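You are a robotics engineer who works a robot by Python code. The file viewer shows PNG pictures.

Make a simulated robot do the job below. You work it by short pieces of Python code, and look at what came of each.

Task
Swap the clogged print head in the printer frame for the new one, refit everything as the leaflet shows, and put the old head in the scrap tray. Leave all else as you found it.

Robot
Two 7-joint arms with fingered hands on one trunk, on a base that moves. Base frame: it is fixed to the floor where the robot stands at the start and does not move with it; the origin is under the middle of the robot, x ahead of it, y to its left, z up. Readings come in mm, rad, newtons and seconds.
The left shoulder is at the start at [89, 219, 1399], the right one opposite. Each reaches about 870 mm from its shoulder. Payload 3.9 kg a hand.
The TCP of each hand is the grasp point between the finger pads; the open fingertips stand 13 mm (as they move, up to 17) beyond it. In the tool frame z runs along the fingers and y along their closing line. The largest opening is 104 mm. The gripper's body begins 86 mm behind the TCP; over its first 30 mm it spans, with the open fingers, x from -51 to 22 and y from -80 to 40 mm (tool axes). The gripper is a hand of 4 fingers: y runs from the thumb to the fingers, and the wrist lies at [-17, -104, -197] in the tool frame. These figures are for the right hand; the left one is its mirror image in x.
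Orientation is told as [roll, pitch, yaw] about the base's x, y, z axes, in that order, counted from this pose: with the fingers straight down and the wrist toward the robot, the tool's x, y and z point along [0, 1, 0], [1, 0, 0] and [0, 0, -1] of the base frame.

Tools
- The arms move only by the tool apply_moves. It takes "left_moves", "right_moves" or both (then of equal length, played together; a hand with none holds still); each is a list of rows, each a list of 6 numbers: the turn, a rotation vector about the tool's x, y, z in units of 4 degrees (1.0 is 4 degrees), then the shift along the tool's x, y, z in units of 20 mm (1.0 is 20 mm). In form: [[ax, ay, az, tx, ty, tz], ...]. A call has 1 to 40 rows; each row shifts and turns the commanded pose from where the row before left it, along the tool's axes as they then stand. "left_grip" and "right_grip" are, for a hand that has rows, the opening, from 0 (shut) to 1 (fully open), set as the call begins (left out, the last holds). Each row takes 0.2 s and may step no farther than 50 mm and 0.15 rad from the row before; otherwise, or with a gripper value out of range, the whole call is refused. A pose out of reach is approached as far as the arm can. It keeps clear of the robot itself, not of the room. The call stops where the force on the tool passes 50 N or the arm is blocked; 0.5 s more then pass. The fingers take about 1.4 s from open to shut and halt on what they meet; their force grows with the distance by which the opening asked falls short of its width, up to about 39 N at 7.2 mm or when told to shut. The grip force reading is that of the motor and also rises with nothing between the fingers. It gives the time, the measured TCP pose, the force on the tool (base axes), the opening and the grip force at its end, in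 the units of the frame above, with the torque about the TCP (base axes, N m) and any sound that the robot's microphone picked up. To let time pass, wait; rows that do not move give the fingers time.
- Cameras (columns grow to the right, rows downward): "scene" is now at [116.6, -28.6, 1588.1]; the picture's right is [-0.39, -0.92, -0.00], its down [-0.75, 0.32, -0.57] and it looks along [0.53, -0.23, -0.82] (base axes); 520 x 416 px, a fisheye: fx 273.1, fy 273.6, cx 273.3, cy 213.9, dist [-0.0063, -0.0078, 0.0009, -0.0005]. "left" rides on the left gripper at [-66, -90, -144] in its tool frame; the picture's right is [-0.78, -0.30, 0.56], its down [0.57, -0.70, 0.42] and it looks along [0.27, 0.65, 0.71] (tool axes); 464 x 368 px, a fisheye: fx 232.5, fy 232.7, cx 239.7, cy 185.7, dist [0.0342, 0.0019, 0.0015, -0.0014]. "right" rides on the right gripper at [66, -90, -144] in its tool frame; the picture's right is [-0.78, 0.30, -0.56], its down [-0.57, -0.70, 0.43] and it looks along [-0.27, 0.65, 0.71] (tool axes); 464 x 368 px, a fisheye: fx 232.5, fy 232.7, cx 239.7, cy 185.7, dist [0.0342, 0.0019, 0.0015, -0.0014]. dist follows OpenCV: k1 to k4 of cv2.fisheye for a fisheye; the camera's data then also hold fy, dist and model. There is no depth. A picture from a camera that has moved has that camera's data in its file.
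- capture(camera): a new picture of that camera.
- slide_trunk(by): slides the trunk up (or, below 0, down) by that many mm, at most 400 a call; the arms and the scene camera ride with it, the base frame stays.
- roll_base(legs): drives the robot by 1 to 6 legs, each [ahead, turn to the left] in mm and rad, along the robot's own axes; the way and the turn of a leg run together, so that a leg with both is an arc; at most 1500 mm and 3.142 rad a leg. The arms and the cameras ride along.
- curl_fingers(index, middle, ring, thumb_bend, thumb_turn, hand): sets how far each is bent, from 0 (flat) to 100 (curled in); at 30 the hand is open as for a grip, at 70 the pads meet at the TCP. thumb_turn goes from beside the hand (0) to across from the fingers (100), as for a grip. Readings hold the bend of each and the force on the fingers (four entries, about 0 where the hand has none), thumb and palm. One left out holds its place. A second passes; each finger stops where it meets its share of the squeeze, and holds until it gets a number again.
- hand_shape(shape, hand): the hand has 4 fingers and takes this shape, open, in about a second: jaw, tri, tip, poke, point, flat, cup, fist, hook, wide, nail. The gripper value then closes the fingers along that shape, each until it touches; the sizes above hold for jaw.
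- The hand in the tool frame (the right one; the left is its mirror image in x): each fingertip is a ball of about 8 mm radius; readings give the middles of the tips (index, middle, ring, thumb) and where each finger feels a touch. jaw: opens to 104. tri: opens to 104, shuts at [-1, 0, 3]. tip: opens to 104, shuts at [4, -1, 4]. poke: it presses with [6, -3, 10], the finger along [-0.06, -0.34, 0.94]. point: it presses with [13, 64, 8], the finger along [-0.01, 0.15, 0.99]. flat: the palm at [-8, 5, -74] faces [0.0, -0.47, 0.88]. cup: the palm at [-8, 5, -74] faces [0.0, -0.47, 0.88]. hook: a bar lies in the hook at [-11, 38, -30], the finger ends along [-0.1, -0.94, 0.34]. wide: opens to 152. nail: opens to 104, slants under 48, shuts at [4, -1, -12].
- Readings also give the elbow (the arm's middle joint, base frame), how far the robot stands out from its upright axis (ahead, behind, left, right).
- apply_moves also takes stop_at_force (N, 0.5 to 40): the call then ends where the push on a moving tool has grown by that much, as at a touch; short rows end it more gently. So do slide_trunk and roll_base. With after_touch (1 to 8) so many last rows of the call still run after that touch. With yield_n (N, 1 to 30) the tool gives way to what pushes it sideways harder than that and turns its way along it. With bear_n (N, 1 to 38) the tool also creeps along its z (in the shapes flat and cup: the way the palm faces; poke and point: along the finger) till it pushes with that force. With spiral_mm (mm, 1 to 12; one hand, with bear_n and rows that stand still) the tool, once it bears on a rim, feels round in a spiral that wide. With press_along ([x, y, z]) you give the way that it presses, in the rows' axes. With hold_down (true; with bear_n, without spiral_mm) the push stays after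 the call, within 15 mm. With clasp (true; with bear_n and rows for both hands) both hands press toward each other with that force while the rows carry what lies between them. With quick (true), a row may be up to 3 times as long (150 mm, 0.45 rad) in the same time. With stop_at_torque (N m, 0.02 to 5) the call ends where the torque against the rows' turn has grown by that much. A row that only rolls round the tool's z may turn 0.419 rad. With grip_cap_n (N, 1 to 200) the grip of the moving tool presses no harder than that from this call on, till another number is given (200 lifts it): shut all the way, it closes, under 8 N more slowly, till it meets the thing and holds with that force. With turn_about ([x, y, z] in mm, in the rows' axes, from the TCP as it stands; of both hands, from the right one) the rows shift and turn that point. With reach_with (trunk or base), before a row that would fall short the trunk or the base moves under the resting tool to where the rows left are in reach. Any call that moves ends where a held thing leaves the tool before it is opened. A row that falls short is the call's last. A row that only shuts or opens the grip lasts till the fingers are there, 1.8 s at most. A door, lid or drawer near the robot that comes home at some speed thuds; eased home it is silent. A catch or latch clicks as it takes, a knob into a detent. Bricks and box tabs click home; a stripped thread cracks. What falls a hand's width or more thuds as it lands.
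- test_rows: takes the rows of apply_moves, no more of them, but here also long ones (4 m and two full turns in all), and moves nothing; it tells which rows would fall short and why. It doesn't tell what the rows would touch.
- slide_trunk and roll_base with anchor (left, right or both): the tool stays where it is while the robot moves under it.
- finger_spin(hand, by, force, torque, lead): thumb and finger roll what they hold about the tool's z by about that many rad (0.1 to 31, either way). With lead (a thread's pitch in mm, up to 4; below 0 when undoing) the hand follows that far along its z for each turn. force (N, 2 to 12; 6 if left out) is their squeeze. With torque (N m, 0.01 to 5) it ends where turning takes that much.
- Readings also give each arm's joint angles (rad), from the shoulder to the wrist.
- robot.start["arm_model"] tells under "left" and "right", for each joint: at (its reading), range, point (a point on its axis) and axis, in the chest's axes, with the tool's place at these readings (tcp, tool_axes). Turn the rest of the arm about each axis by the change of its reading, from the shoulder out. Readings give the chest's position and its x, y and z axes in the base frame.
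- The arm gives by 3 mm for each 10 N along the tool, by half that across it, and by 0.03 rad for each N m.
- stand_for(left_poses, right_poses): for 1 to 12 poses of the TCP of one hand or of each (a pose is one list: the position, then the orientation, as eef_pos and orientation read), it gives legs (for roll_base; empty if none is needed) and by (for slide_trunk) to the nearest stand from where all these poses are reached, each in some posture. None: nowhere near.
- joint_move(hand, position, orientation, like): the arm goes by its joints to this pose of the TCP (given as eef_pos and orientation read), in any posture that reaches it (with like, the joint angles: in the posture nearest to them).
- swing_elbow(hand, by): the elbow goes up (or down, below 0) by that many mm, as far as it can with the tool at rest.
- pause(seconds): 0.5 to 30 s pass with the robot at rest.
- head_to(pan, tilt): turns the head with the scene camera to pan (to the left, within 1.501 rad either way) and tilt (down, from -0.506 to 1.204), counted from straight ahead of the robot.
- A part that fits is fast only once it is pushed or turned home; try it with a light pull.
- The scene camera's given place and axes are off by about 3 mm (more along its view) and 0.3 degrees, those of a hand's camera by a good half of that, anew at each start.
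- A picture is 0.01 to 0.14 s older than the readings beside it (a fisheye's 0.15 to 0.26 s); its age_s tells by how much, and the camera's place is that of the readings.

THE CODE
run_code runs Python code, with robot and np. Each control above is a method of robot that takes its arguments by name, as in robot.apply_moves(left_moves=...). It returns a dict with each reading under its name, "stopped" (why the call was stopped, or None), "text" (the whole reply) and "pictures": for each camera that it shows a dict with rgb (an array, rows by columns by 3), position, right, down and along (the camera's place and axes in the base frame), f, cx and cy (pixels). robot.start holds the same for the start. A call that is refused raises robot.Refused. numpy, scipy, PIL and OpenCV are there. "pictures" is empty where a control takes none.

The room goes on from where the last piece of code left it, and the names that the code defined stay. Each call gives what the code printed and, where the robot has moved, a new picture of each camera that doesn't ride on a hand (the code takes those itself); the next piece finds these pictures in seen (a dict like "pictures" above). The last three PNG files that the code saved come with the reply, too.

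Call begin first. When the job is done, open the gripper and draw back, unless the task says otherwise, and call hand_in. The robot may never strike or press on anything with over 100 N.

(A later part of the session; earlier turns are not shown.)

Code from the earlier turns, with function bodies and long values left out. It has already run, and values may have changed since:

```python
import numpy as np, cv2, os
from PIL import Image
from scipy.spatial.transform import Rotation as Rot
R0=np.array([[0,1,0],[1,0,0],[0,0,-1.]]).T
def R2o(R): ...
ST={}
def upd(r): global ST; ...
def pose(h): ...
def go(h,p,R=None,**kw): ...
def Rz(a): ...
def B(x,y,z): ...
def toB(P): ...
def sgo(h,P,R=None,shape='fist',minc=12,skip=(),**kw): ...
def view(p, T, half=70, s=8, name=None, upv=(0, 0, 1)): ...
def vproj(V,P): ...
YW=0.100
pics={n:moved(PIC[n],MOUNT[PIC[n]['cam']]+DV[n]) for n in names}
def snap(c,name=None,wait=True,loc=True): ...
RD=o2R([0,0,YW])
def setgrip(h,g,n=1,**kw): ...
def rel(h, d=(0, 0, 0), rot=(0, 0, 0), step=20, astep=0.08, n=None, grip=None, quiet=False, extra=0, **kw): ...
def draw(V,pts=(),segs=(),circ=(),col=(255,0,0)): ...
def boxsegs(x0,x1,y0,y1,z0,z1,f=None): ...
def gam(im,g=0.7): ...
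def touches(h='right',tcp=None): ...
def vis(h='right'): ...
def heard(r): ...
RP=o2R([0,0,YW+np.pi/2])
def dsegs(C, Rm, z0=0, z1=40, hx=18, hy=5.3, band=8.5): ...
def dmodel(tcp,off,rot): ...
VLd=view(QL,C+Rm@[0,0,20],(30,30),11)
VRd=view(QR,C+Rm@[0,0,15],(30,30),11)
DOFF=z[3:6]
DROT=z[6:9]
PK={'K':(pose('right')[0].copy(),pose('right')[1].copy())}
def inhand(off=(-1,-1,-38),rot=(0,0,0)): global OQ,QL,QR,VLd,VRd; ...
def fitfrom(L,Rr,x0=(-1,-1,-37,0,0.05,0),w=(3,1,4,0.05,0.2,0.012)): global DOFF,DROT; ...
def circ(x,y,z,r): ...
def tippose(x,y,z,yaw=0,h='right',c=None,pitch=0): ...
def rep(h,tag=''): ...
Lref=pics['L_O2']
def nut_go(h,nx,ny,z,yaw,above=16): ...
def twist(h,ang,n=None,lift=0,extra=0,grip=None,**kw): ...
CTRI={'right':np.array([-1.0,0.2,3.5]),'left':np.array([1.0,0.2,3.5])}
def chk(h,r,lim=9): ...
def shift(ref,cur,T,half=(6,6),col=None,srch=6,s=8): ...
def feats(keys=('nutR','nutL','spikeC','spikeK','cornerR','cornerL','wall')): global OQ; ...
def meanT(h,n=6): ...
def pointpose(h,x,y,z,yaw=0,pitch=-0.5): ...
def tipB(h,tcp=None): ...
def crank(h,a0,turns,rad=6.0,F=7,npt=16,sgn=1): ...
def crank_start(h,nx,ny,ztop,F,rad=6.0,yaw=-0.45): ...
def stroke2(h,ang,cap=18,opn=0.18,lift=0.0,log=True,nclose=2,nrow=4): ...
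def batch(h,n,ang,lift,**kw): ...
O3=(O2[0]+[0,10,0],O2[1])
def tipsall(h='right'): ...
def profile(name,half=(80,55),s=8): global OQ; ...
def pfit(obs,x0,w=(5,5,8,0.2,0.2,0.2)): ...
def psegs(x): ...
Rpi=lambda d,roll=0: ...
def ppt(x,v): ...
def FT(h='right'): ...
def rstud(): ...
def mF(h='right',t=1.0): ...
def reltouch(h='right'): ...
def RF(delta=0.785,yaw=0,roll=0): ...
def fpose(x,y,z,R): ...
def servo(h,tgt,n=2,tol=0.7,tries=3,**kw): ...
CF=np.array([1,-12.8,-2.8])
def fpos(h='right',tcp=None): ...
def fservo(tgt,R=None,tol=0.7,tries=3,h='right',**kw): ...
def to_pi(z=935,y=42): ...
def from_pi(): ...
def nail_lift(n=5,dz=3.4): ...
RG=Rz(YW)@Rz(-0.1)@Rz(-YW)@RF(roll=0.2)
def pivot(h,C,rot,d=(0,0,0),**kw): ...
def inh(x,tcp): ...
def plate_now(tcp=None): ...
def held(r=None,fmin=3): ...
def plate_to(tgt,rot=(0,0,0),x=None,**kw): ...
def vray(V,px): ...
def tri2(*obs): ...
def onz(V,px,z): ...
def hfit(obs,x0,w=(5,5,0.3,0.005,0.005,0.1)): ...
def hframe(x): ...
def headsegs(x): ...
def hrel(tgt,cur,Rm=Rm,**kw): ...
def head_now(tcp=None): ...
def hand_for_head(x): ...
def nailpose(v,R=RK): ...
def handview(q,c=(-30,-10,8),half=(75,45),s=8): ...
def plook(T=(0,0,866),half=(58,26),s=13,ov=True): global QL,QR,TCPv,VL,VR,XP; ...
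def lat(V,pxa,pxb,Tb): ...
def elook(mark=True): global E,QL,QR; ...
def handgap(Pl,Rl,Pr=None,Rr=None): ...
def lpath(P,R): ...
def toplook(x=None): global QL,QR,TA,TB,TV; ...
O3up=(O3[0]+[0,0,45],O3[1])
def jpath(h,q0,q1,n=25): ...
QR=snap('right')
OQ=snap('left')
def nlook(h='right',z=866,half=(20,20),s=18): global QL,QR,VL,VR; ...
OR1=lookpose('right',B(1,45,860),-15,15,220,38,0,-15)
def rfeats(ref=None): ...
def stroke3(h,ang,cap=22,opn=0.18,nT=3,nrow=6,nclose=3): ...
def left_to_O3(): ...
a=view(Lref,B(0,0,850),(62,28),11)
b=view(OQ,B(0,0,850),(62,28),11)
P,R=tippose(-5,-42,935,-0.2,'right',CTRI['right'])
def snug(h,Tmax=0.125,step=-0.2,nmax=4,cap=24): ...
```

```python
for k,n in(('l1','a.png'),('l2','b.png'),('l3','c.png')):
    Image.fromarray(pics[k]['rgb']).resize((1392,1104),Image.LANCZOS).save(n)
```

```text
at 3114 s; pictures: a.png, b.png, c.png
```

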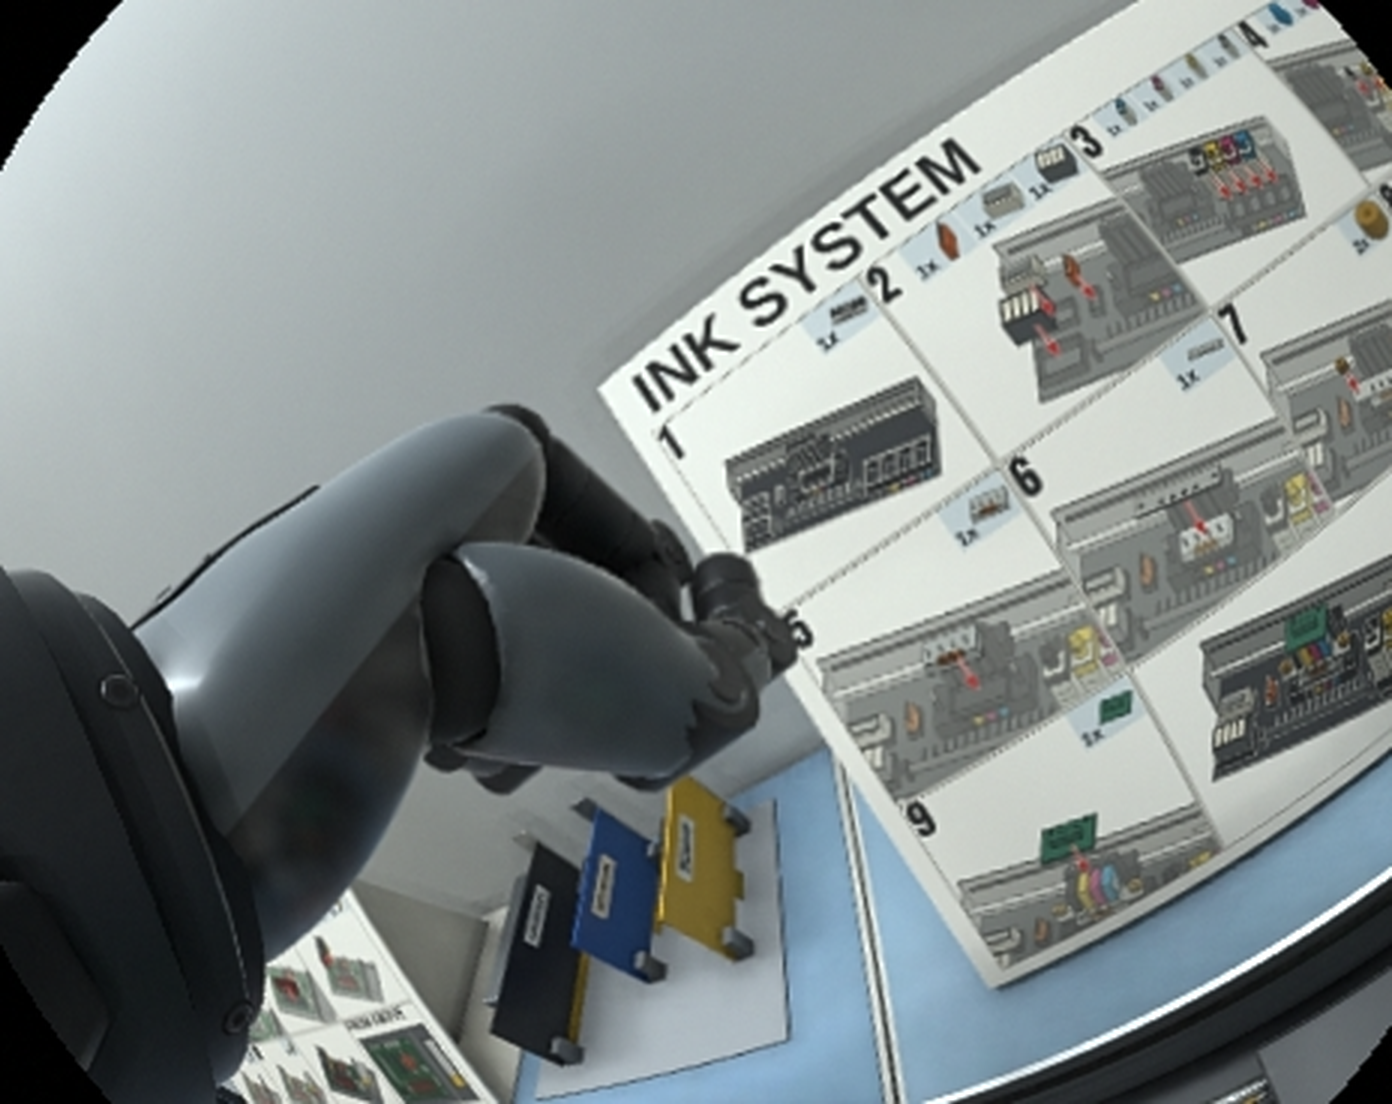

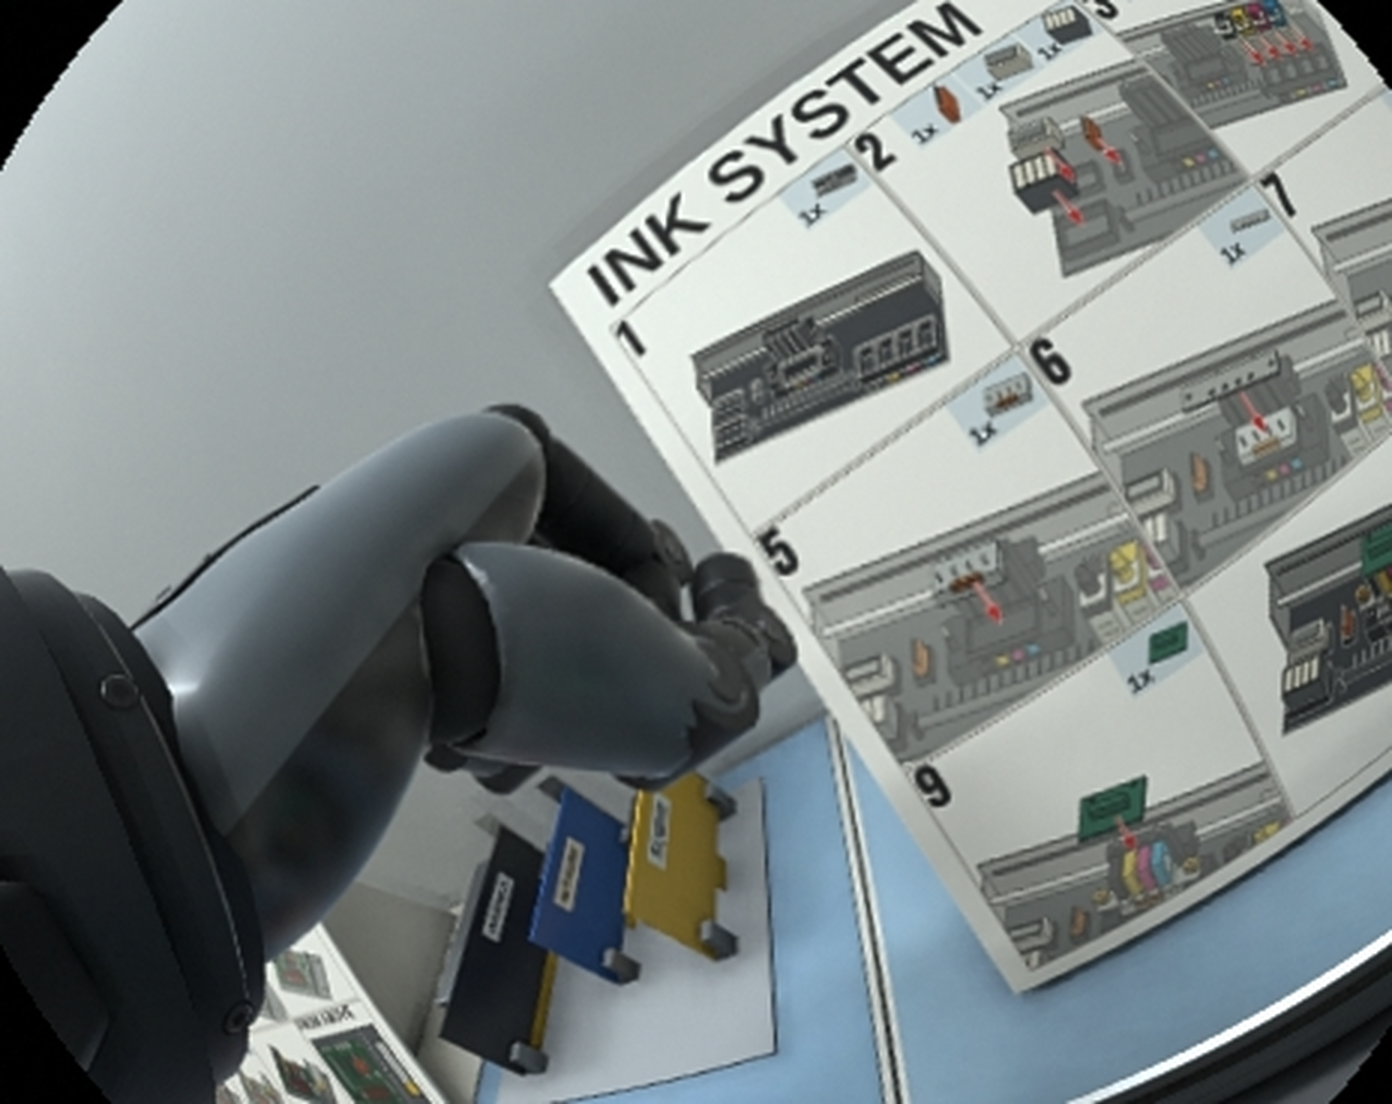

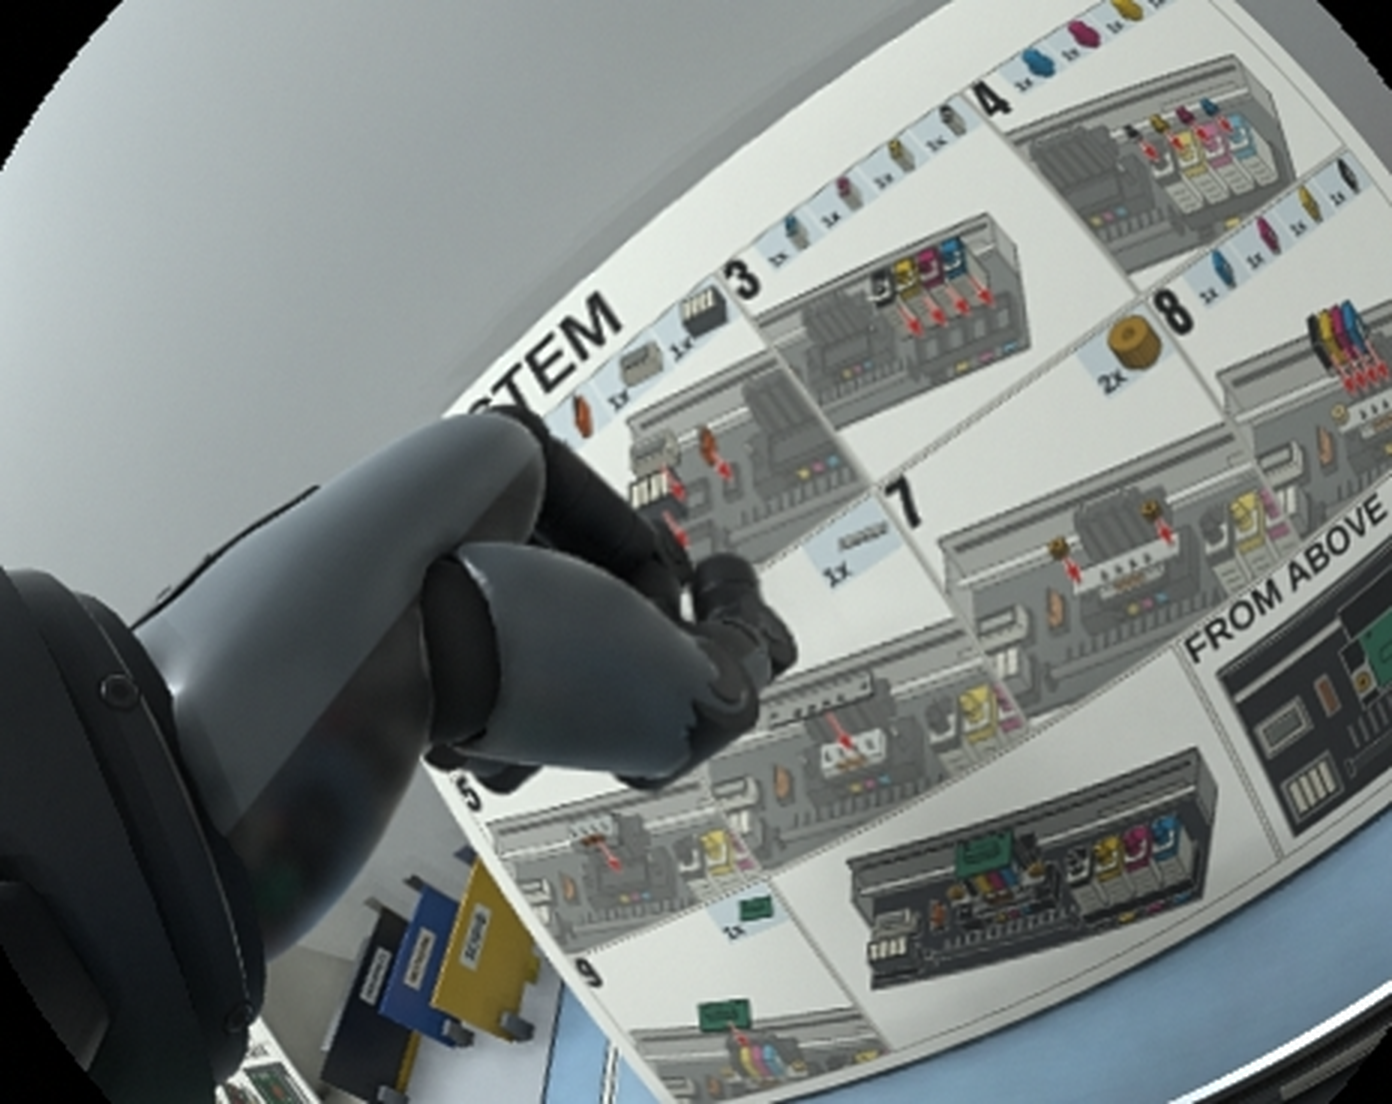

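```python
m=nut_go('right',1.2,-44.8,860.0,-0.2,above=20)
T=snug('right',Tmax=0.135,nmax=3)
r=rel('right',(0,0,22),n=5,quiet=True,extra=1,stop_at_force=4)
feats()
```

```text
centre [  0.8 -45.  861.1] None
T0 0.012 [10.2, 8.3, 0.0, 0.1, 16.6] [-0.4  0.2  0.1]
-0.2 T 0.118 [15.0, 10.8, 0.0, 0.0, 22.9] [-1.7  2.3  1. ] [[7.9, 10.1], [-11.1, 8.8], [0.3, -12.0]] []
-0.4 T 0.112 [14.1, 12.9, 0.0, 0.1, 23.7] [-2.8  0.4  1. ] [[7.9, 10.1], [-11.1, 8.8], [0.3, -12.0]] []
-0.6 T 0.133 [16.8, 12.3, 0.0, 0.1, 23.2] [1.3 1.8 0.5] [[7.9, 10.1], [-11.3, 8.6], [-0.6, -12.2]] []
locate left 52 near 1 med 0.09 dtcp [-0.2 -1.7 -0.1] drot [0.0011 0.0022 0.0004]
{'nutR': [-0.13, 0.99], 'nutL': [0.0, 1.0], 'spikeC': [-0.28, 0.99], 'spikeK': [-0.14, 0.98], 'cornerR': [-0.14, 0.97], 'cornerL': [-0.15, 0.99], 'wall': [0.0, 0.99]}
at 3138 s; pictures: scene
```

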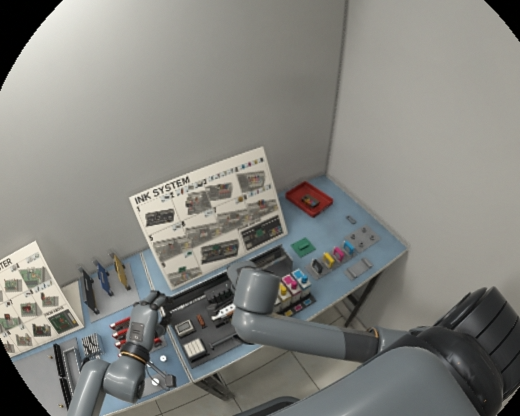

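```python
r=rel('right',(-15,0,60),step=15,quiet=True)
sgo('right',OR1[0]+[0,0,70],OR1[1],quiet=True,step=15);sgo('right',*OR1,quiet=True,step=12,stop_at_force=4);rep('right');print(ST['right_joint angles'])
r=rel('left',(0,0,50),step=15,quiet=True)
P,R=tippose(25,90,955,-0.9,'left',CTRI['left']);r=go('left',P,R,quiet=True,step=15,astep=0.09)
r=upd(robot.swing_elbow(hand='left',by=200));print(ST['left_joint angles'],ST['left_elbow'])
P,R=tippose(0.3,45.3,935,1.03,'left',CTRI['left']);print(lpath(P,R))
r=go('left',P,R,quiet=True,step=15,astep=0.09);rep('left');print(ST['left_joint angles'],ST['left_elbow'])
m=nut_go('left',0.2,45.3,860.3,1.03,above=20)
T=snug('left',Tmax=0.125,step=-0.19)
r=rel('left',(0,0,22),n=5,quiet=True,extra=1,stop_at_force=4)
```

```text
B [-103.5  -45.1  875.1] yaw -0.93 F [-0.1  0.3  0.1] Tz -0.01 gap 19.1 ff [0.0, 0.0, 0.0, 0.0, 0.0] [] 
[-0.278, 0.456, -1.126, 1.681, -1.545, -1.595, 2.269]
[1.623, 1.018, -1.885, 1.981, -2.121, 0.475, -2.278] [429.7, 379.0, 1362.5]
(('carr', 50), 100)
 B [  0.4  45.2 936.1] yaw 1.03 F [ 0.6  0.3 -0.7] Tz 0.02 gap 19.9 ff [0.0, 0.1, 0.1, 0.1, 0.0] [] 
[1.47, 0.326, -1.627, 1.499, -1.958, 1.775, -0.508] [478.8, 206.6, 1274.3]
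centre [ -0.   45.  860.7] None
T0 0.042 [10.9, 12.7, 0.0, 0.0, 22.4] [-1.3 -1.5  0.9]
-0.19 T 0.062 [11.6, 8.1, 0.1, 0.0, 27.1] [-3.3  3.9  9.5] [[-7.7, 9.9], [10.6, 3.9], [3.8, -2.7]] []
!! B [  0.2  44.8 867.5] yaw 0.65 F [-3.5  6.6 12.6] Tz -0.01 gap 1.1 ff [24.0, 13.6, 0.0, 0.0, 19.5] [] 
[[9.5, 44.8, 860.1], [-4.2, 50.6, 859.3], None, [-5.6, 46.0, 859.4]]
Traceback (most recent call last):
  File "code396", line 9, in <module>
    T=snug('left',Tmax=0.125,step=-0.19)
  File "code393", line 5, in snug
    r=twist(h,step,n=3);chk(h,r,14);tot+=step
                        ~~~^^^^^^^^
  File "code172", line 4, in chk
    rep(h,'!!');print(touches(h));raise RuntimeError('guard')
                                  ^^^^^^^^^^^^^^^^^^^^^^^^^^^
RuntimeError: guard
at 3170 s; pictures: scene
```

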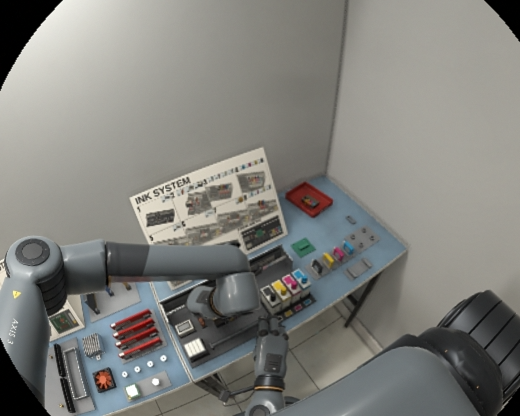

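```python
r=setgrip('left',0.2,n=3);rep('left')
r=rel('left',(0,0,22),n=5,quiet=True,extra=1,stop_at_force=4)
q=rfeats()
m=nut_go('left',0.4,45.2,858.8,1.03,above=20);rep('left')
r=setgrip('left',0.0,n=5,grip_cap_n=22);rep('left');print(ST['left_fingertips'],touches('left'))
m=nlook('left',z=858)
```

```text
B [  1.4  45.6 867.8] yaw 0.65 F [-0.3 -0.2  0.1] Tz 0.02 gap 20.1 ff [0.0, 0.0, 0.0, 0.0, 0.0] [] 
{'nutL': [2.12, -3.25, 0.98], 'nutR': [2.5, -1.16, 0.97], 'spikeK': [2.25, -1.18, 0.98], 'cornerL': [1.88, -1.59, 0.92], 'cornerR': [2.88, -1.17, 0.98], 'label': [1.75, -0.83, 0.98]}
centre [  0.6  46.4 859.4] None
 B [  3.   43.8 862.7] yaw 1.03 F [-0.6  0.9  0.3] Tz -0.03 gap 19.8 ff [0.1, 0.1, 0.0, 0.0, 0.7] [] 
 B [  1.6  43.4 862.4] yaw 1.03 F [-1.4 -0.6 -0.9] Tz 0.04 gap 6.2 ff [7.8, 8.1, 0.0, 0.0, 14.7] [] 
[[-8.7, 9.8, 3.9], [11.3, 7.7, 4.2], [30.0, -7.2, -59.2], [-0.3, -12.6, 1.2]] [[8.4, 44.3, 857.7], [-2.7, 51.6, 858.4], None, [-3.2, 37.8, 861.3]]
locate right 27 near 2 med 0.23 dtcp [-0.4 -1.3  0.8] drot [ 0.003   0.     -0.0032]
locate left 11 near 0 med 0.06 dtcp [-1.5  0.6  0.1] drot [-0.0002  0.0013 -0.0003]
centre vis [  0.9  45.8 858.7] kin [  0.9  44.2 858.9]
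at 3180 s; pictures: scene, a.png
```

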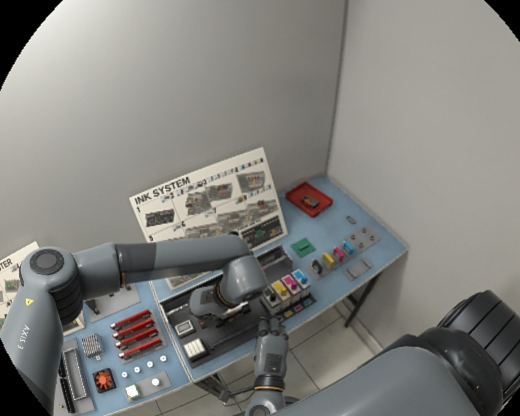

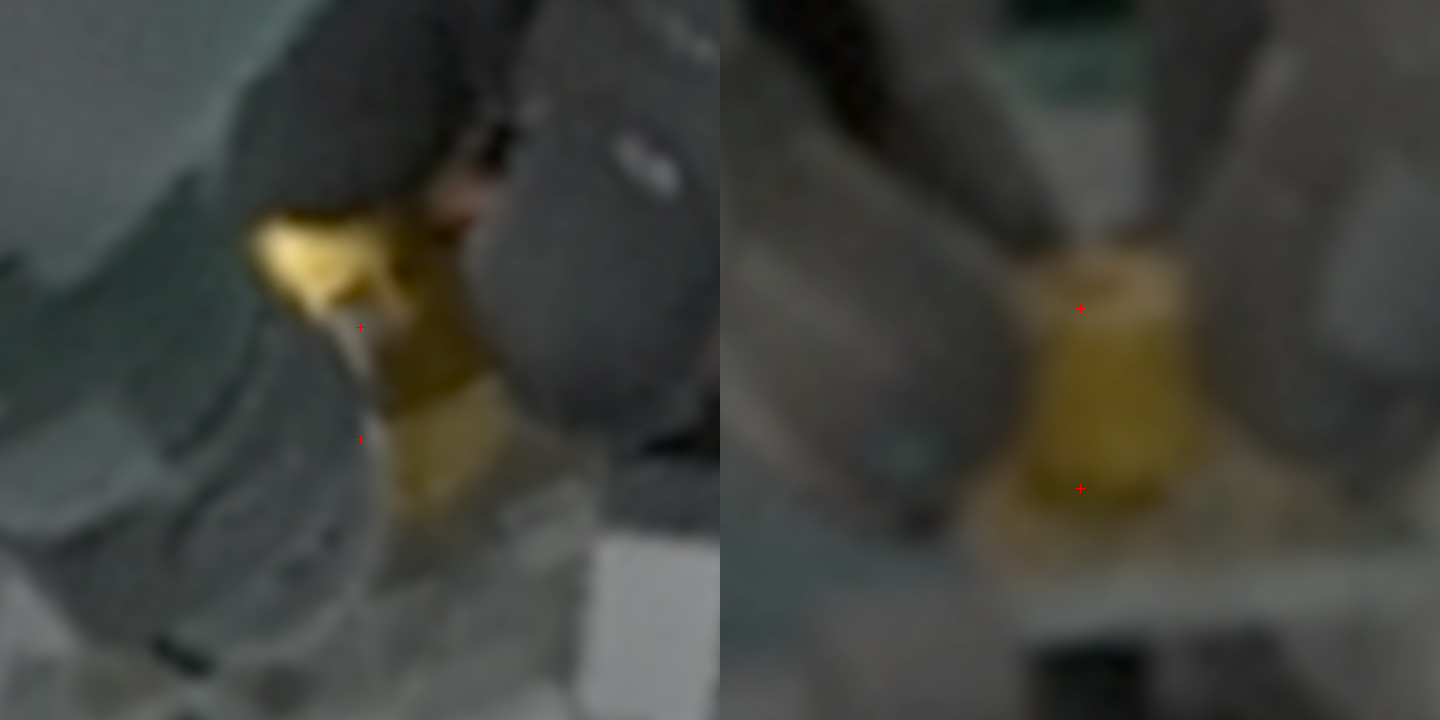

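```python
T=snug('left',Tmax=0.125,step=-0.19,cap=22)
r=rel('left',(0,0,22),n=5,quiet=True,extra=1,stop_at_force=4)
```

```text
T0 0.04 [11.2, 12.4, 0.0, 0.1, 20.7] [-0.4 -0.4  0.2]
-0.19 T 0.108 [11.6, 13.9, 0.1, 0.0, 21.4] [-1.1 -1.2 -0.1] [[-8.0, 10.6], [11.6, 6.8], [-0.3, -13.2]] []
-0.38 T 0.043 [15.8, 6.7, 0.0, 0.0, 20.6] [-3.4  0.9  0.1] [[-8.2, 11.8], [11.5, 5.7], [1.0, -11.4]] []
-0.57 T 0.02 [16.7, 12.3, 0.0, 0.0, 19.5] [-3.8  0.8 -0.2] [[-8.1, 11.1], [10.9, 4.7], [0.0, -11.6]] []
-0.76 T 0.097 [14.2, 11.2, 0.0, 0.0, 21.0] [-1.1 -0.8 -1.4] [[-9.0, 10.0], [12.0, 6.7], [0.6, -11.7]] []
at 3204 s; pictures: scene
```

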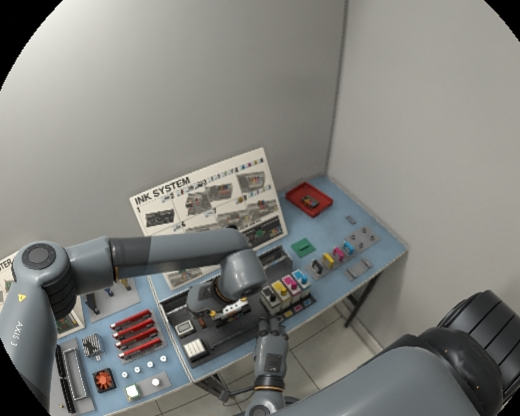

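```python
m=nut_go('left',0.5,45.2,858.8,1.03,above=20);rep('left')
T=snug('left',Tmax=0.13,step=-0.36,nmax=2,cap=22)
r=rel('left',(0,0,22),n=5,quiet=True,extra=1,stop_at_force=4)
left_to_O3()
feats(('nutR','nutL','spikeC','spikeK','cornerR','cornerL','wall','label','tank'))
```

```text
centre [ -0.6  45.3 858.5] None
 B [  2.   44.6 861.6] yaw 1.03 F [-0.2  0.1  2.8] Tz 0.0 gap 18.5 ff [0.0, 0.0, 0.0, 0.0, 2.5] [] 
T0 0.02 [13.7, 10.3, 0.0, 0.0, 23.1] [ 0.1 -2.4  1.3]
-0.36 T 0.068 [19.9, 3.9, 0.1, 0.0, 22.5] [-4.7  1.4  3.8] [[-8.1, 12.4], [11.2, 5.6], [2.3, -11.3]] []
-0.72 T 0.107 [19.8, 13.0, 0.0, 0.0, 20.8] [-5.4 -0.7  3.4] [[-8.0, 13.4], [11.7, 3.8], [0.2, -10.4]] []
 B [ 36.8 141.1 918.2] yaw -0.52 F [0.3 0.6 0. ] Tz 0.01 gap 17.5 ff [0.1, 0.0, 0.0, 0.0, 0.0] [] 
[-0.241, 0.749, -0.426, 2.007, -2.88, -0.005, -2.752] [130.8, 409.9, 1072.0]
locate left 58 near 1 med 0.09 dtcp [-0.6 -2.2  0.7] drot [0.0021 0.001  0.0006]
{'nutR': [0.13, 1.0], 'nutL': [0.0, 0.99], 'spikeC': [-0.41, 0.98], 'spikeK': [-0.14, 0.98], 'cornerR': [-0.27, 0.98], 'cornerL': [-0.15, 0.99], 'wall': [0.0, 0.98], 'label': [0.15, 0.95], 'tank': [0.0, 0.92]}
at 3235 s; pictures: scene
```

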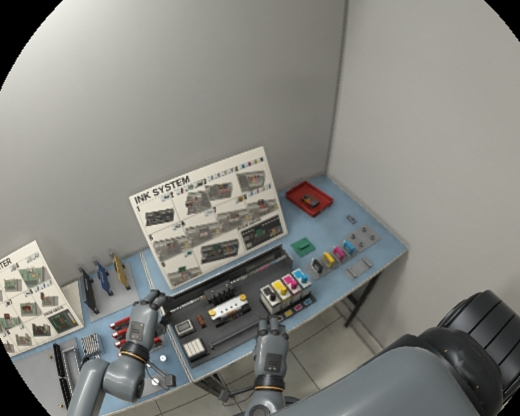

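```python
pics['nuts_tight_O3']=OQ
print({k:(toB(v[0]).round(1),(R2o(v[1])-[0,0,YW]).round(3)) if isinstance(v,tuple) else v for k,v in PK.items()})
print('RP',R2o(RP)-[0,0,YW],'RD',R2o(RD)-[0,0,YW],'RG',R2o(RG)-[0,0,YW],DOFF,DROT,CF)
print([k for k in pics if 'rack' in k or 'damp' in k or 'cy' in k])
```

```text
{'K': (array([ -10.2, -285.5,  843. ]), array([-0.076, -0.013,  1.57 ])), 'Y': (array([ -10.1, -328.6,  840.3]), array([-0.094, -0.008,  1.57 ])), 'M': (array([  -9.5, -369.3,  839.5]), array([-0.011, -0.011,  1.588])), 'C': (array([  -8.5, -412.8,  838.5]), array([-0.001, -0.023,  1.567]))}
RP [0.         0.         1.57079633] RD [0. 0. 0.] RG [ 0.27929344 -0.76604102 -0.296268  ] [  1.62523703  -1.62021182 -35.02101106] [-0.02370558  0.00072016  0.00251958] [  1.  -12.8  -2.8]
['rack1', 'rack2', 'rack_full']
at 3235 s; pictures: none, as the robot has not moved
```

```python
r=rel('right',(0,0,70),step=15,quiet=True)
for P,R in [(B(-20,-40,985),Rz(YW+0.3)@R0),(B(0,-60,995),RP),(B(-8,-411,990),RP)]:
    sgo('right',P,R,quiet=True,step=22);print(ST['right_joint angles'],ST['right_elbow'])
setgrip('right',0.2,n=2)
sgo('right',B(-10.5,-410.5,880),RP,quiet=True,step=18);rep('right');print(ST['right_joint angles'],ST['right_elbow'])
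PY={'K':-285.5,'Y':-327.5,'M':-369.5,'C':-411.4}
def rlook(key):
    global QR,VR
    QR=snap('right');py=PY[key];P,R=QR['tcp'];print('vis',toB(P).round(1),'kin',toB(pose('right')[0]).round(1))
    VR=view(QR,B(-9.4,py,835),(45,40),9);VR['im']=gam(VR['im'],0.7)
    draw(VR,segs=dsegs(B(-9.4,py,804.5),Rz(YW),hy=4.8,band=9))
    Image.fromarray(VR['im']).save('a.png')
rlook('C')
```

```text
[0.195, 0.951, -0.764, 2.48, 0.349, -1.304, 0.815] [243.6, -444.9, 1113.6]
[0.553, 1.11, -0.656, 2.142, 1.66, -1.201, -0.771] [311.9, -460.8, 1188.6]
[0.38, 1.36, -0.365, 1.375, 2.039, -1.602, -1.669] [257.7, -497.2, 1241.1]
 B [  -9.6 -411.3  880.9] yaw 1.57 F [ 0.1  0.1 -0.3] Tz 0.0 gap 20.3 ff [0.1, 0.1, 0.1, 0.1, 0.0] [] 
[0.412, 1.162, -0.49, 1.176, 1.902, -1.515, -1.822] [282.5, -473.6, 1189.7]
locate right 32 near 2 med 0.24 dtcp [-2.   3.1  0.5] drot [ 0.0022 -0.0021 -0.0061]
vis [ -11.6 -407.6  882. ] kin [  -9.6 -411.3  881.2]
at 3249 s; pictures: scene, a.png
```

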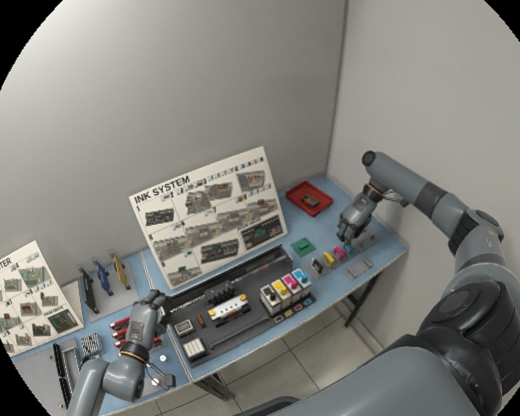

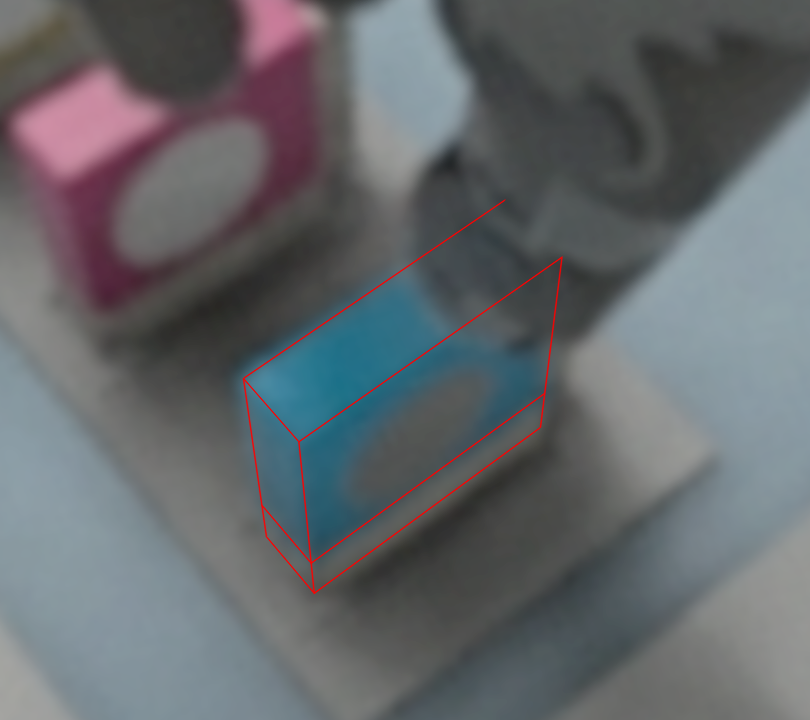

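```python
def rpick(key,z=841.0,cap=12):
    py=PY[key];p=toB(QR['tcp'][0])
    r=rel('right',(-10.4-p[0],py+1.4-p[1],858-p[2]),n=5,quiet=True,stop_at_force=3)
    p=toB(vis()[0]);print(p.round(1))
    r=rel('right',(0.8*(-10.4-p[0]),0.8*(py+1.4-p[1]),z-p[2]),n=7,quiet=True,stop_at_force=3,extra=1);rep('right')
    p=toB(vis()[0]);print(p.round(1))
    if r['stopped']: raise RuntimeError('stop')
    r=setgrip('right',0.0,n=5,grip_cap_n=cap);rep('right');print(ST['right_fingertips'],ST['right_touch'])
    ff=ST['right_finger forces'];assert ff[4]>5 and ff[0]>1.5 and ff[1]>1.5
    r=rel('right',(0,0,14),n=7,quiet=True,stop_at_force=5);held(r);rep('right')
    r=rel('right',(0,0,20),n=4,quiet=True,extra=1);held(r);rep('right');print(ST['right_fingertips'])
    rlook(key)
rpick('C')
```

```text
[  -9.5 -409.5  858.3]
 B [  -8.7 -412.2  846. ] yaw 1.57 F [ 0.1 -0.2  0.8] Tz 0.0 gap 20.3 ff [0.1, 0.3, 0.0, 0.1, 0.0] [] stopped in row 7 (right hand): the force on the tool changed by as much as was asked; the commanded pose now lies on the row's line, as far along as the tool got
[  -9.7 -409.9  845.4]
Traceback (most recent call last):
  File "code402", line 13, in <module>
    rpick('C')
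    ~~~~~^^^^^
  File "code402", line 7, in rpick
    if r['stopped']: raise RuntimeError('stop')
                     ^^^^^^^^^^^^^^^^^^^^^^^^^^
RuntimeError: stop
at 3254 s; pictures: scene
```

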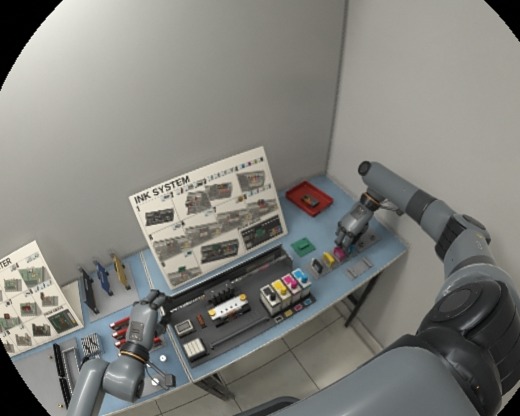

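```python
print(touches(),reltouch(),tipsall());rlook('C')
V=view(QR,B(-9.4,-395,845),(50,45),9);V['im']=gam(V['im'],0.7);draw(V,segs=dsegs(B(-9.4,-369.5,804.5),Rz(YW),hy=4.8,band=9))
Image.fromarray(V['im']).save('a.png')
```

```text
[None, [2.1, -374.9, 843.8], None, None] [None, [0.8, 19.2, -1.2], None, None] [[-16.2, -394.2, 842.1], [2.9, -394.1, 842.7], [21.0, -418.7, 899.4], [-9.2, -431.4, 843.0]]
locate right 36 near 2 med 0.23 dtcp [-2.7  1.3 -0.6] drot [ 0.0016  0.0005 -0.0057]
vis [  -9.7 -409.9  845.3] kin [  -8.5 -412.1  846. ]
at 3254 s; pictures: scene, a.png
```

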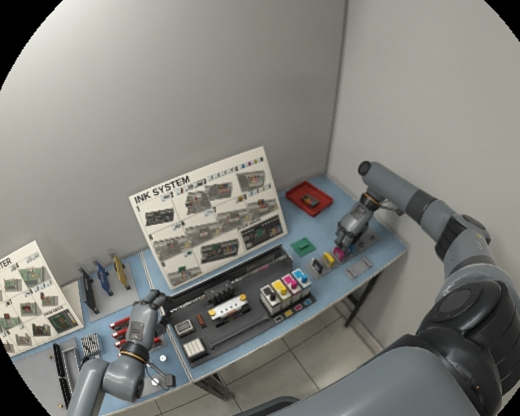

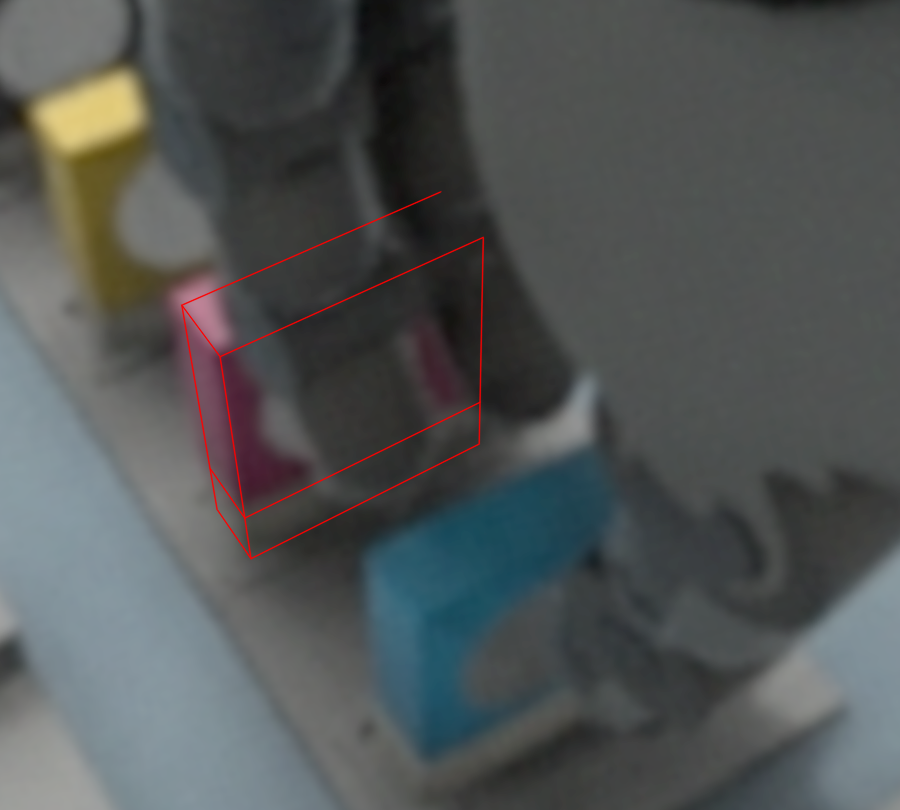

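```python
r=setgrip('right',0.135,n=3);rep('right');print(tipsall())
r=rel('right',(-0.5,0,-4.2),n=4,quiet=True,stop_at_force=3,extra=1);rep('right');print(toB(vis()[0]).round(1))
def rgrab(key,cap=12):
    r=setgrip('right',0.0,n=5,grip_cap_n=cap);rep('right');print(ST['right_fingertips'],ST['right_touch'])
    ff=ST['right_finger forces'];assert ff[4]>5 and ff[0]>1.5 and ff[1]>1.5
    r=rel('right',(0,0,14),n=7,quiet=True,stop_at_force=5);held(r);rep('right')
    r=rel('right',(0,0,20),n=4,quiet=True,extra=1);held(r);rep('right');print(ST['right_fingertips'])
    rlook(key)
if not r['stopped']: rgrab('C')
```

```text
B [  -8.5 -411.9  846.3] yaw 1.57 F [-0.9  0.6  0.2] Tz 0.01 gap 12.9 ff [1.3, 1.1, 0.0, 0.0, 2.6] [] 
[[-16.8, -398.7, 842.3], [2.5, -398.8, 843.0], [21.2, -418.0, 908.1], [-9.7, -422.2, 844.5]]
 B [  -8.3 -412.5  844.6] yaw 1.57 F [-0.1  0.   1.6] Tz 0.05 gap 11.1 ff [0.5, 0.6, 0.0, 0.0, 1.2] [] stopped in row 5 (right hand): the force on the tool changed by as much as was asked; the commanded pose now lies on the row's line, as far along as the tool got
[  -9.9 -409.7  843.9]
at 3258 s; pictures: scene
```

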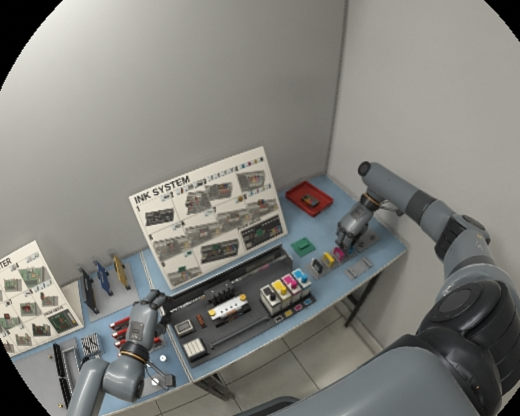

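```python
r=setgrip('right',0.168,n=3);rep('right')
r=rel('right',(0,-0.5,-3),n=4,quiet=True,stop_at_force=3,extra=1);rep('right');print(toB(vis()[0]).round(1))
rgrab('C')
```

```text
B [  -8.  -412.4  844.6] yaw 1.57 F [-0.1  0.  -0.2] Tz -0.03 gap 16.9 ff [0.0, 0.0, 0.1, 0.1, 0.0] [] 
 B [  -8.4 -412.9  840.2] yaw 1.57 F [-0.1 -0.7  1.3] Tz 0.0 gap 16.9 ff [0.0, 0.1, 0.0, 0.1, 0.0] [] 
[ -10.2 -410.6  840.8]
 B [  -8.3 -412.8  840.3] yaw 1.57 F [-0.3  1.4  0.1] Tz 0.02 gap 6.7 ff [6.6, 5.0, 0.1, 0.0, 11.5] [] 
[[7.9, 10.6, 3.6], [-10.9, 11.2, 3.0], [-29.3, -6.5, -61.6], [-0.1, -10.8, 2.3]] [[8.4, 6.2, 3.8], [-11.2, 5.2, 2.4], None, [-0.4, -4.6, 3.1]]
 B [  -9.7 -413.   854.7] yaw 1.57 F [-1.1  0.9  0.1] Tz 0.02 gap 6.7 ff [6.5, 5.0, 0.0, 0.0, 11.4] [] 
 B [  -9.5 -411.3  872.7] yaw 1.57 F [-0.2 -0.1 -0.1] Tz 0.0 gap 6.7 ff [6.5, 5.0, 0.1, 0.0, 11.5] [] 
[[7.9, 10.6, 3.6], [-10.9, 11.2, 3.0], [-30.2, -4.9, -63.7], [-0.1, -10.8, 2.3]]
locate right 34 near 2 med 0.19 dtcp [-1.4  2.3  0.6] drot [ 0.0006 -0.0027 -0.0052]
vis [ -11.1 -409.   874. ] kin [  -9.7 -411.5  872.7]
at 3266 s; pictures: scene, a.png
```

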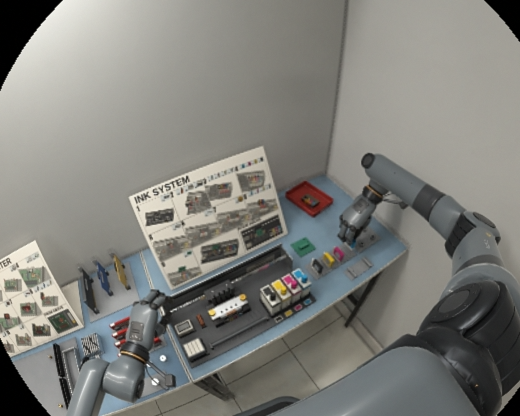

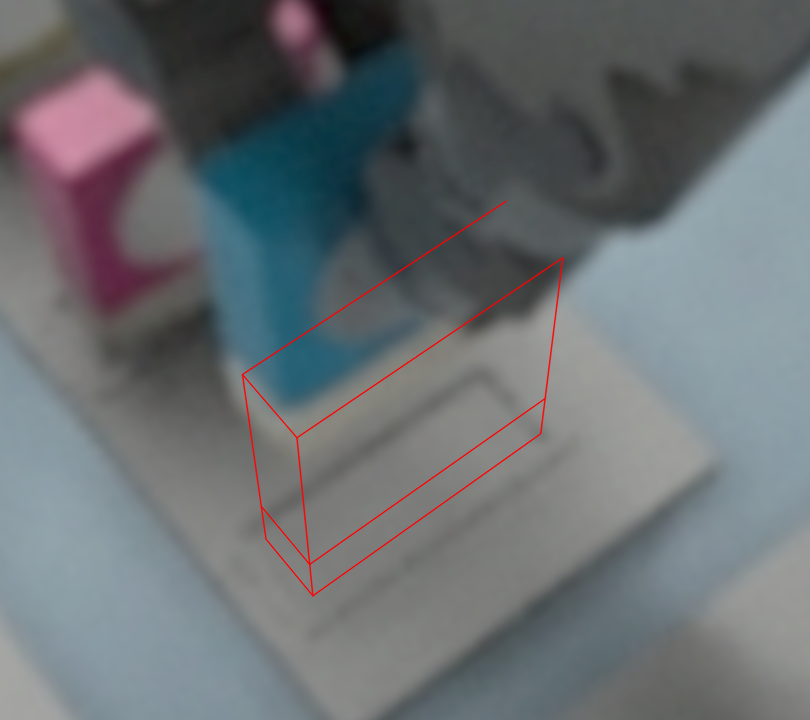

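```python
def dcarry(y0,z=915,x=-10):
    p=toB(pose('right')[0])
    r=go('right',B(-9,p[1],990),RP,step=15,quiet=True);held(r)
    r=go('right',B(x,y0,990),RP,step=22,quiet=True);held(r)
    r=go('right',B(x,y0,z),RP,step=10,quiet=True,stop_at_force=3);held(r);rep('right');print(ST['right_joint angles'],ST['right_elbow'])
dcarry(-21,z=912)
inhand(off=(1,-0.8,-36.3));print(toB(QR['tcp'][0]),R2o(QR['tcp'][1])-[0,0,YW])
```

```text
B [ -9.8 -22.3 912. ] yaw 1.58 F [ 0.4 -0.2 -0.2] Tz 0.02 gap 5.1 ff [6.1, 4.7, 0.0, 0.0, 10.8] [] 
[0.496, 0.949, -0.827, 2.061, 1.424, -1.101, -0.77] [312.7, -433.8, 1142.7]
locate left 43 near 1 med 0.08 dtcp [-0.7 -2.2  0.6] drot [0.0022 0.001  0.0007]
locate right 6 near 2 med 0.2 dtcp [-2.8  0.6  0.4] drot [ 0.003  -0.0006 -0.003 ]
[-10.93226203 -20.51893404 912.51395378] [-0.00088046  0.0011019   1.57472691]
at 3276 s; pictures: scene, a.png, b.png
```

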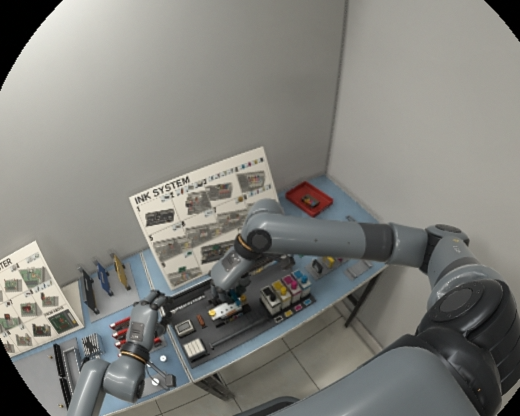

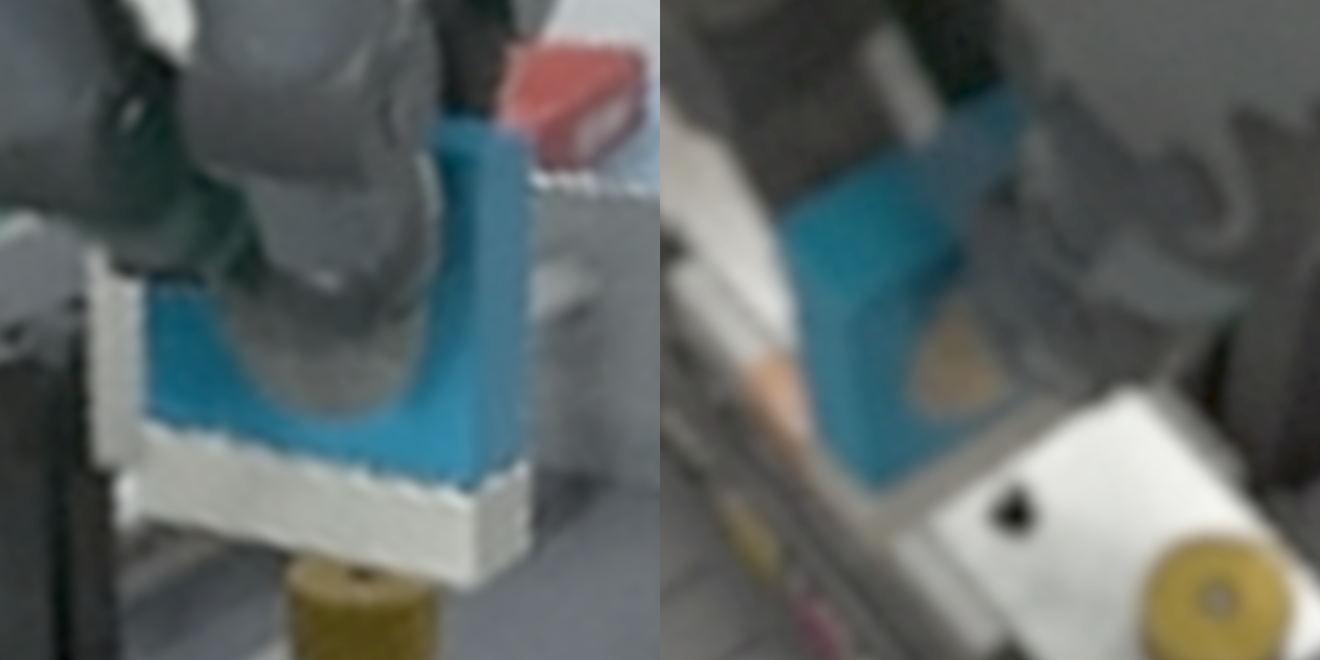

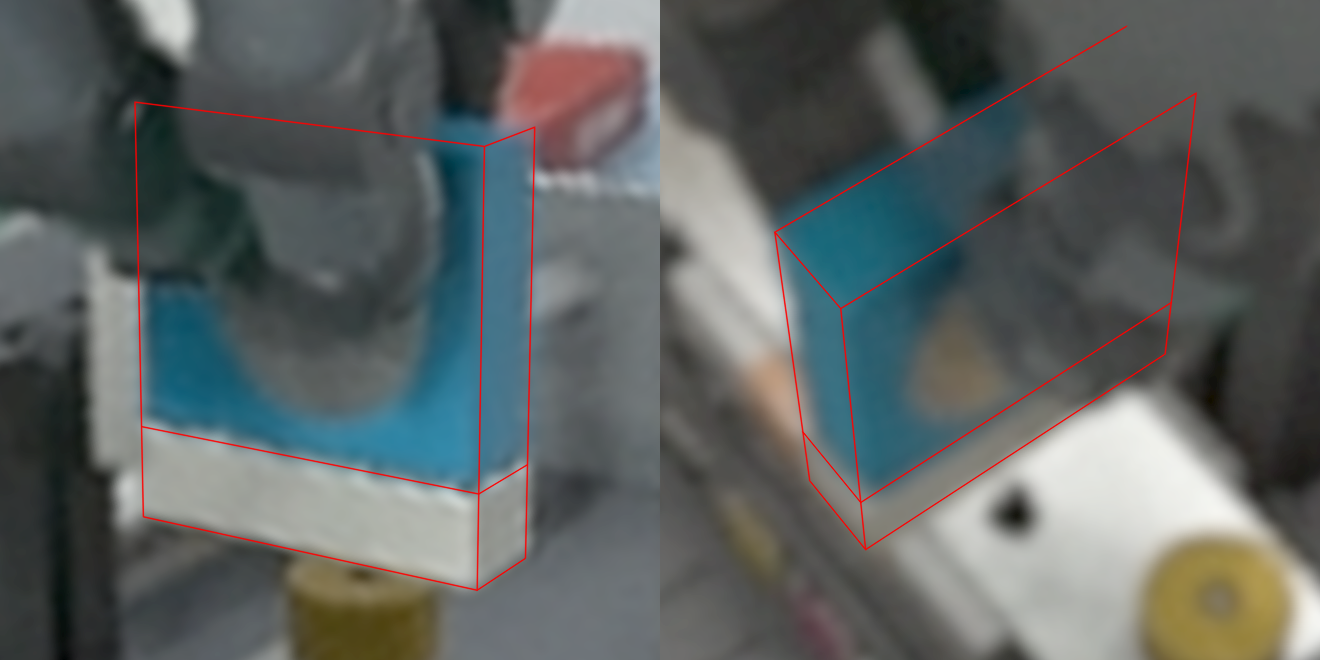

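```python
fitfrom({'oFL':(474,588),'oFR':(530,550),'bFL':(473,490),'bFR':(530,460),'bBL':(143,422),'tFR':(532,128),'tFL':(478,148)},{'tFL':(115,222),'tFR':(183,300),'bFR':(212,495)},x0=(1,-0.8,-36,0,0,0),w=(3,1,4,0.05,0.1,0.02))
C,Rm=dmodel(QR['tcp'],DOFF,DROT);print(toB(C),Rot.from_matrix(Rz(YW).T@Rm).as_rotvec())
print('nutR',onz(VRd,(558,600),862.3),'spike',onz(VRd,(355,500),856.3),'plate BR',onz(VRd,(475,385),850.5))
for tx in(25,26,27): print(tx,np.round(vproj(VLd,C+Rm@[tx,2,4])),np.round(vproj(VLd,C+Rm@[tx,2,24])))
T=pics['plate_refit_top']
V=view(T,B(24,0,890),(16,32),19);V['im']=gam(V['im'],0.55);VG=V
V2=dict(V);V2['im']=V['im'].copy()
sg=boxsegs(21,39.5,-30,30,890.3,890.3,lambda v:B(*v))
for y0 in(21,7,-7,-21): sg+=boxsegs(21,27.4,y0-2.4,y0+2.4,890.3,890.3,lambda v:B(*v))
draw(V2,segs=sg)
Image.fromarray(np.hstack([V['im'],V2['im']])).save('a.png')
```

```text
dims [ 4.82  9.14 39.86]
[[  1.358  -1.497 -36.105  -0.025   0.001  -0.008]]
res [ 0.1 -0.1 -0.4  0.1  0.2 -0.  -0.3 -0.3 -0.3  0.  -0.2 -0.3 -0.2 -0.  -0.1  0.2 -0.1  0.2 -0.5  0.6]
[ -9.53595366 -22.05015229 876.41225685] [-0.02649521 -0.00027543 -0.00413165]
nutR [  0.5 -45.  862.3] spike [ -6.7 -21.5 856.3] plate BR [ 14.7 -15.3 850.5]
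25 [100. 452.] [ 92. 253.]
26 [ 92. 450.] [ 83. 252.]
27 [ 83. 449.] [ 75. 251.]
at 3276 s; pictures: a.png
```

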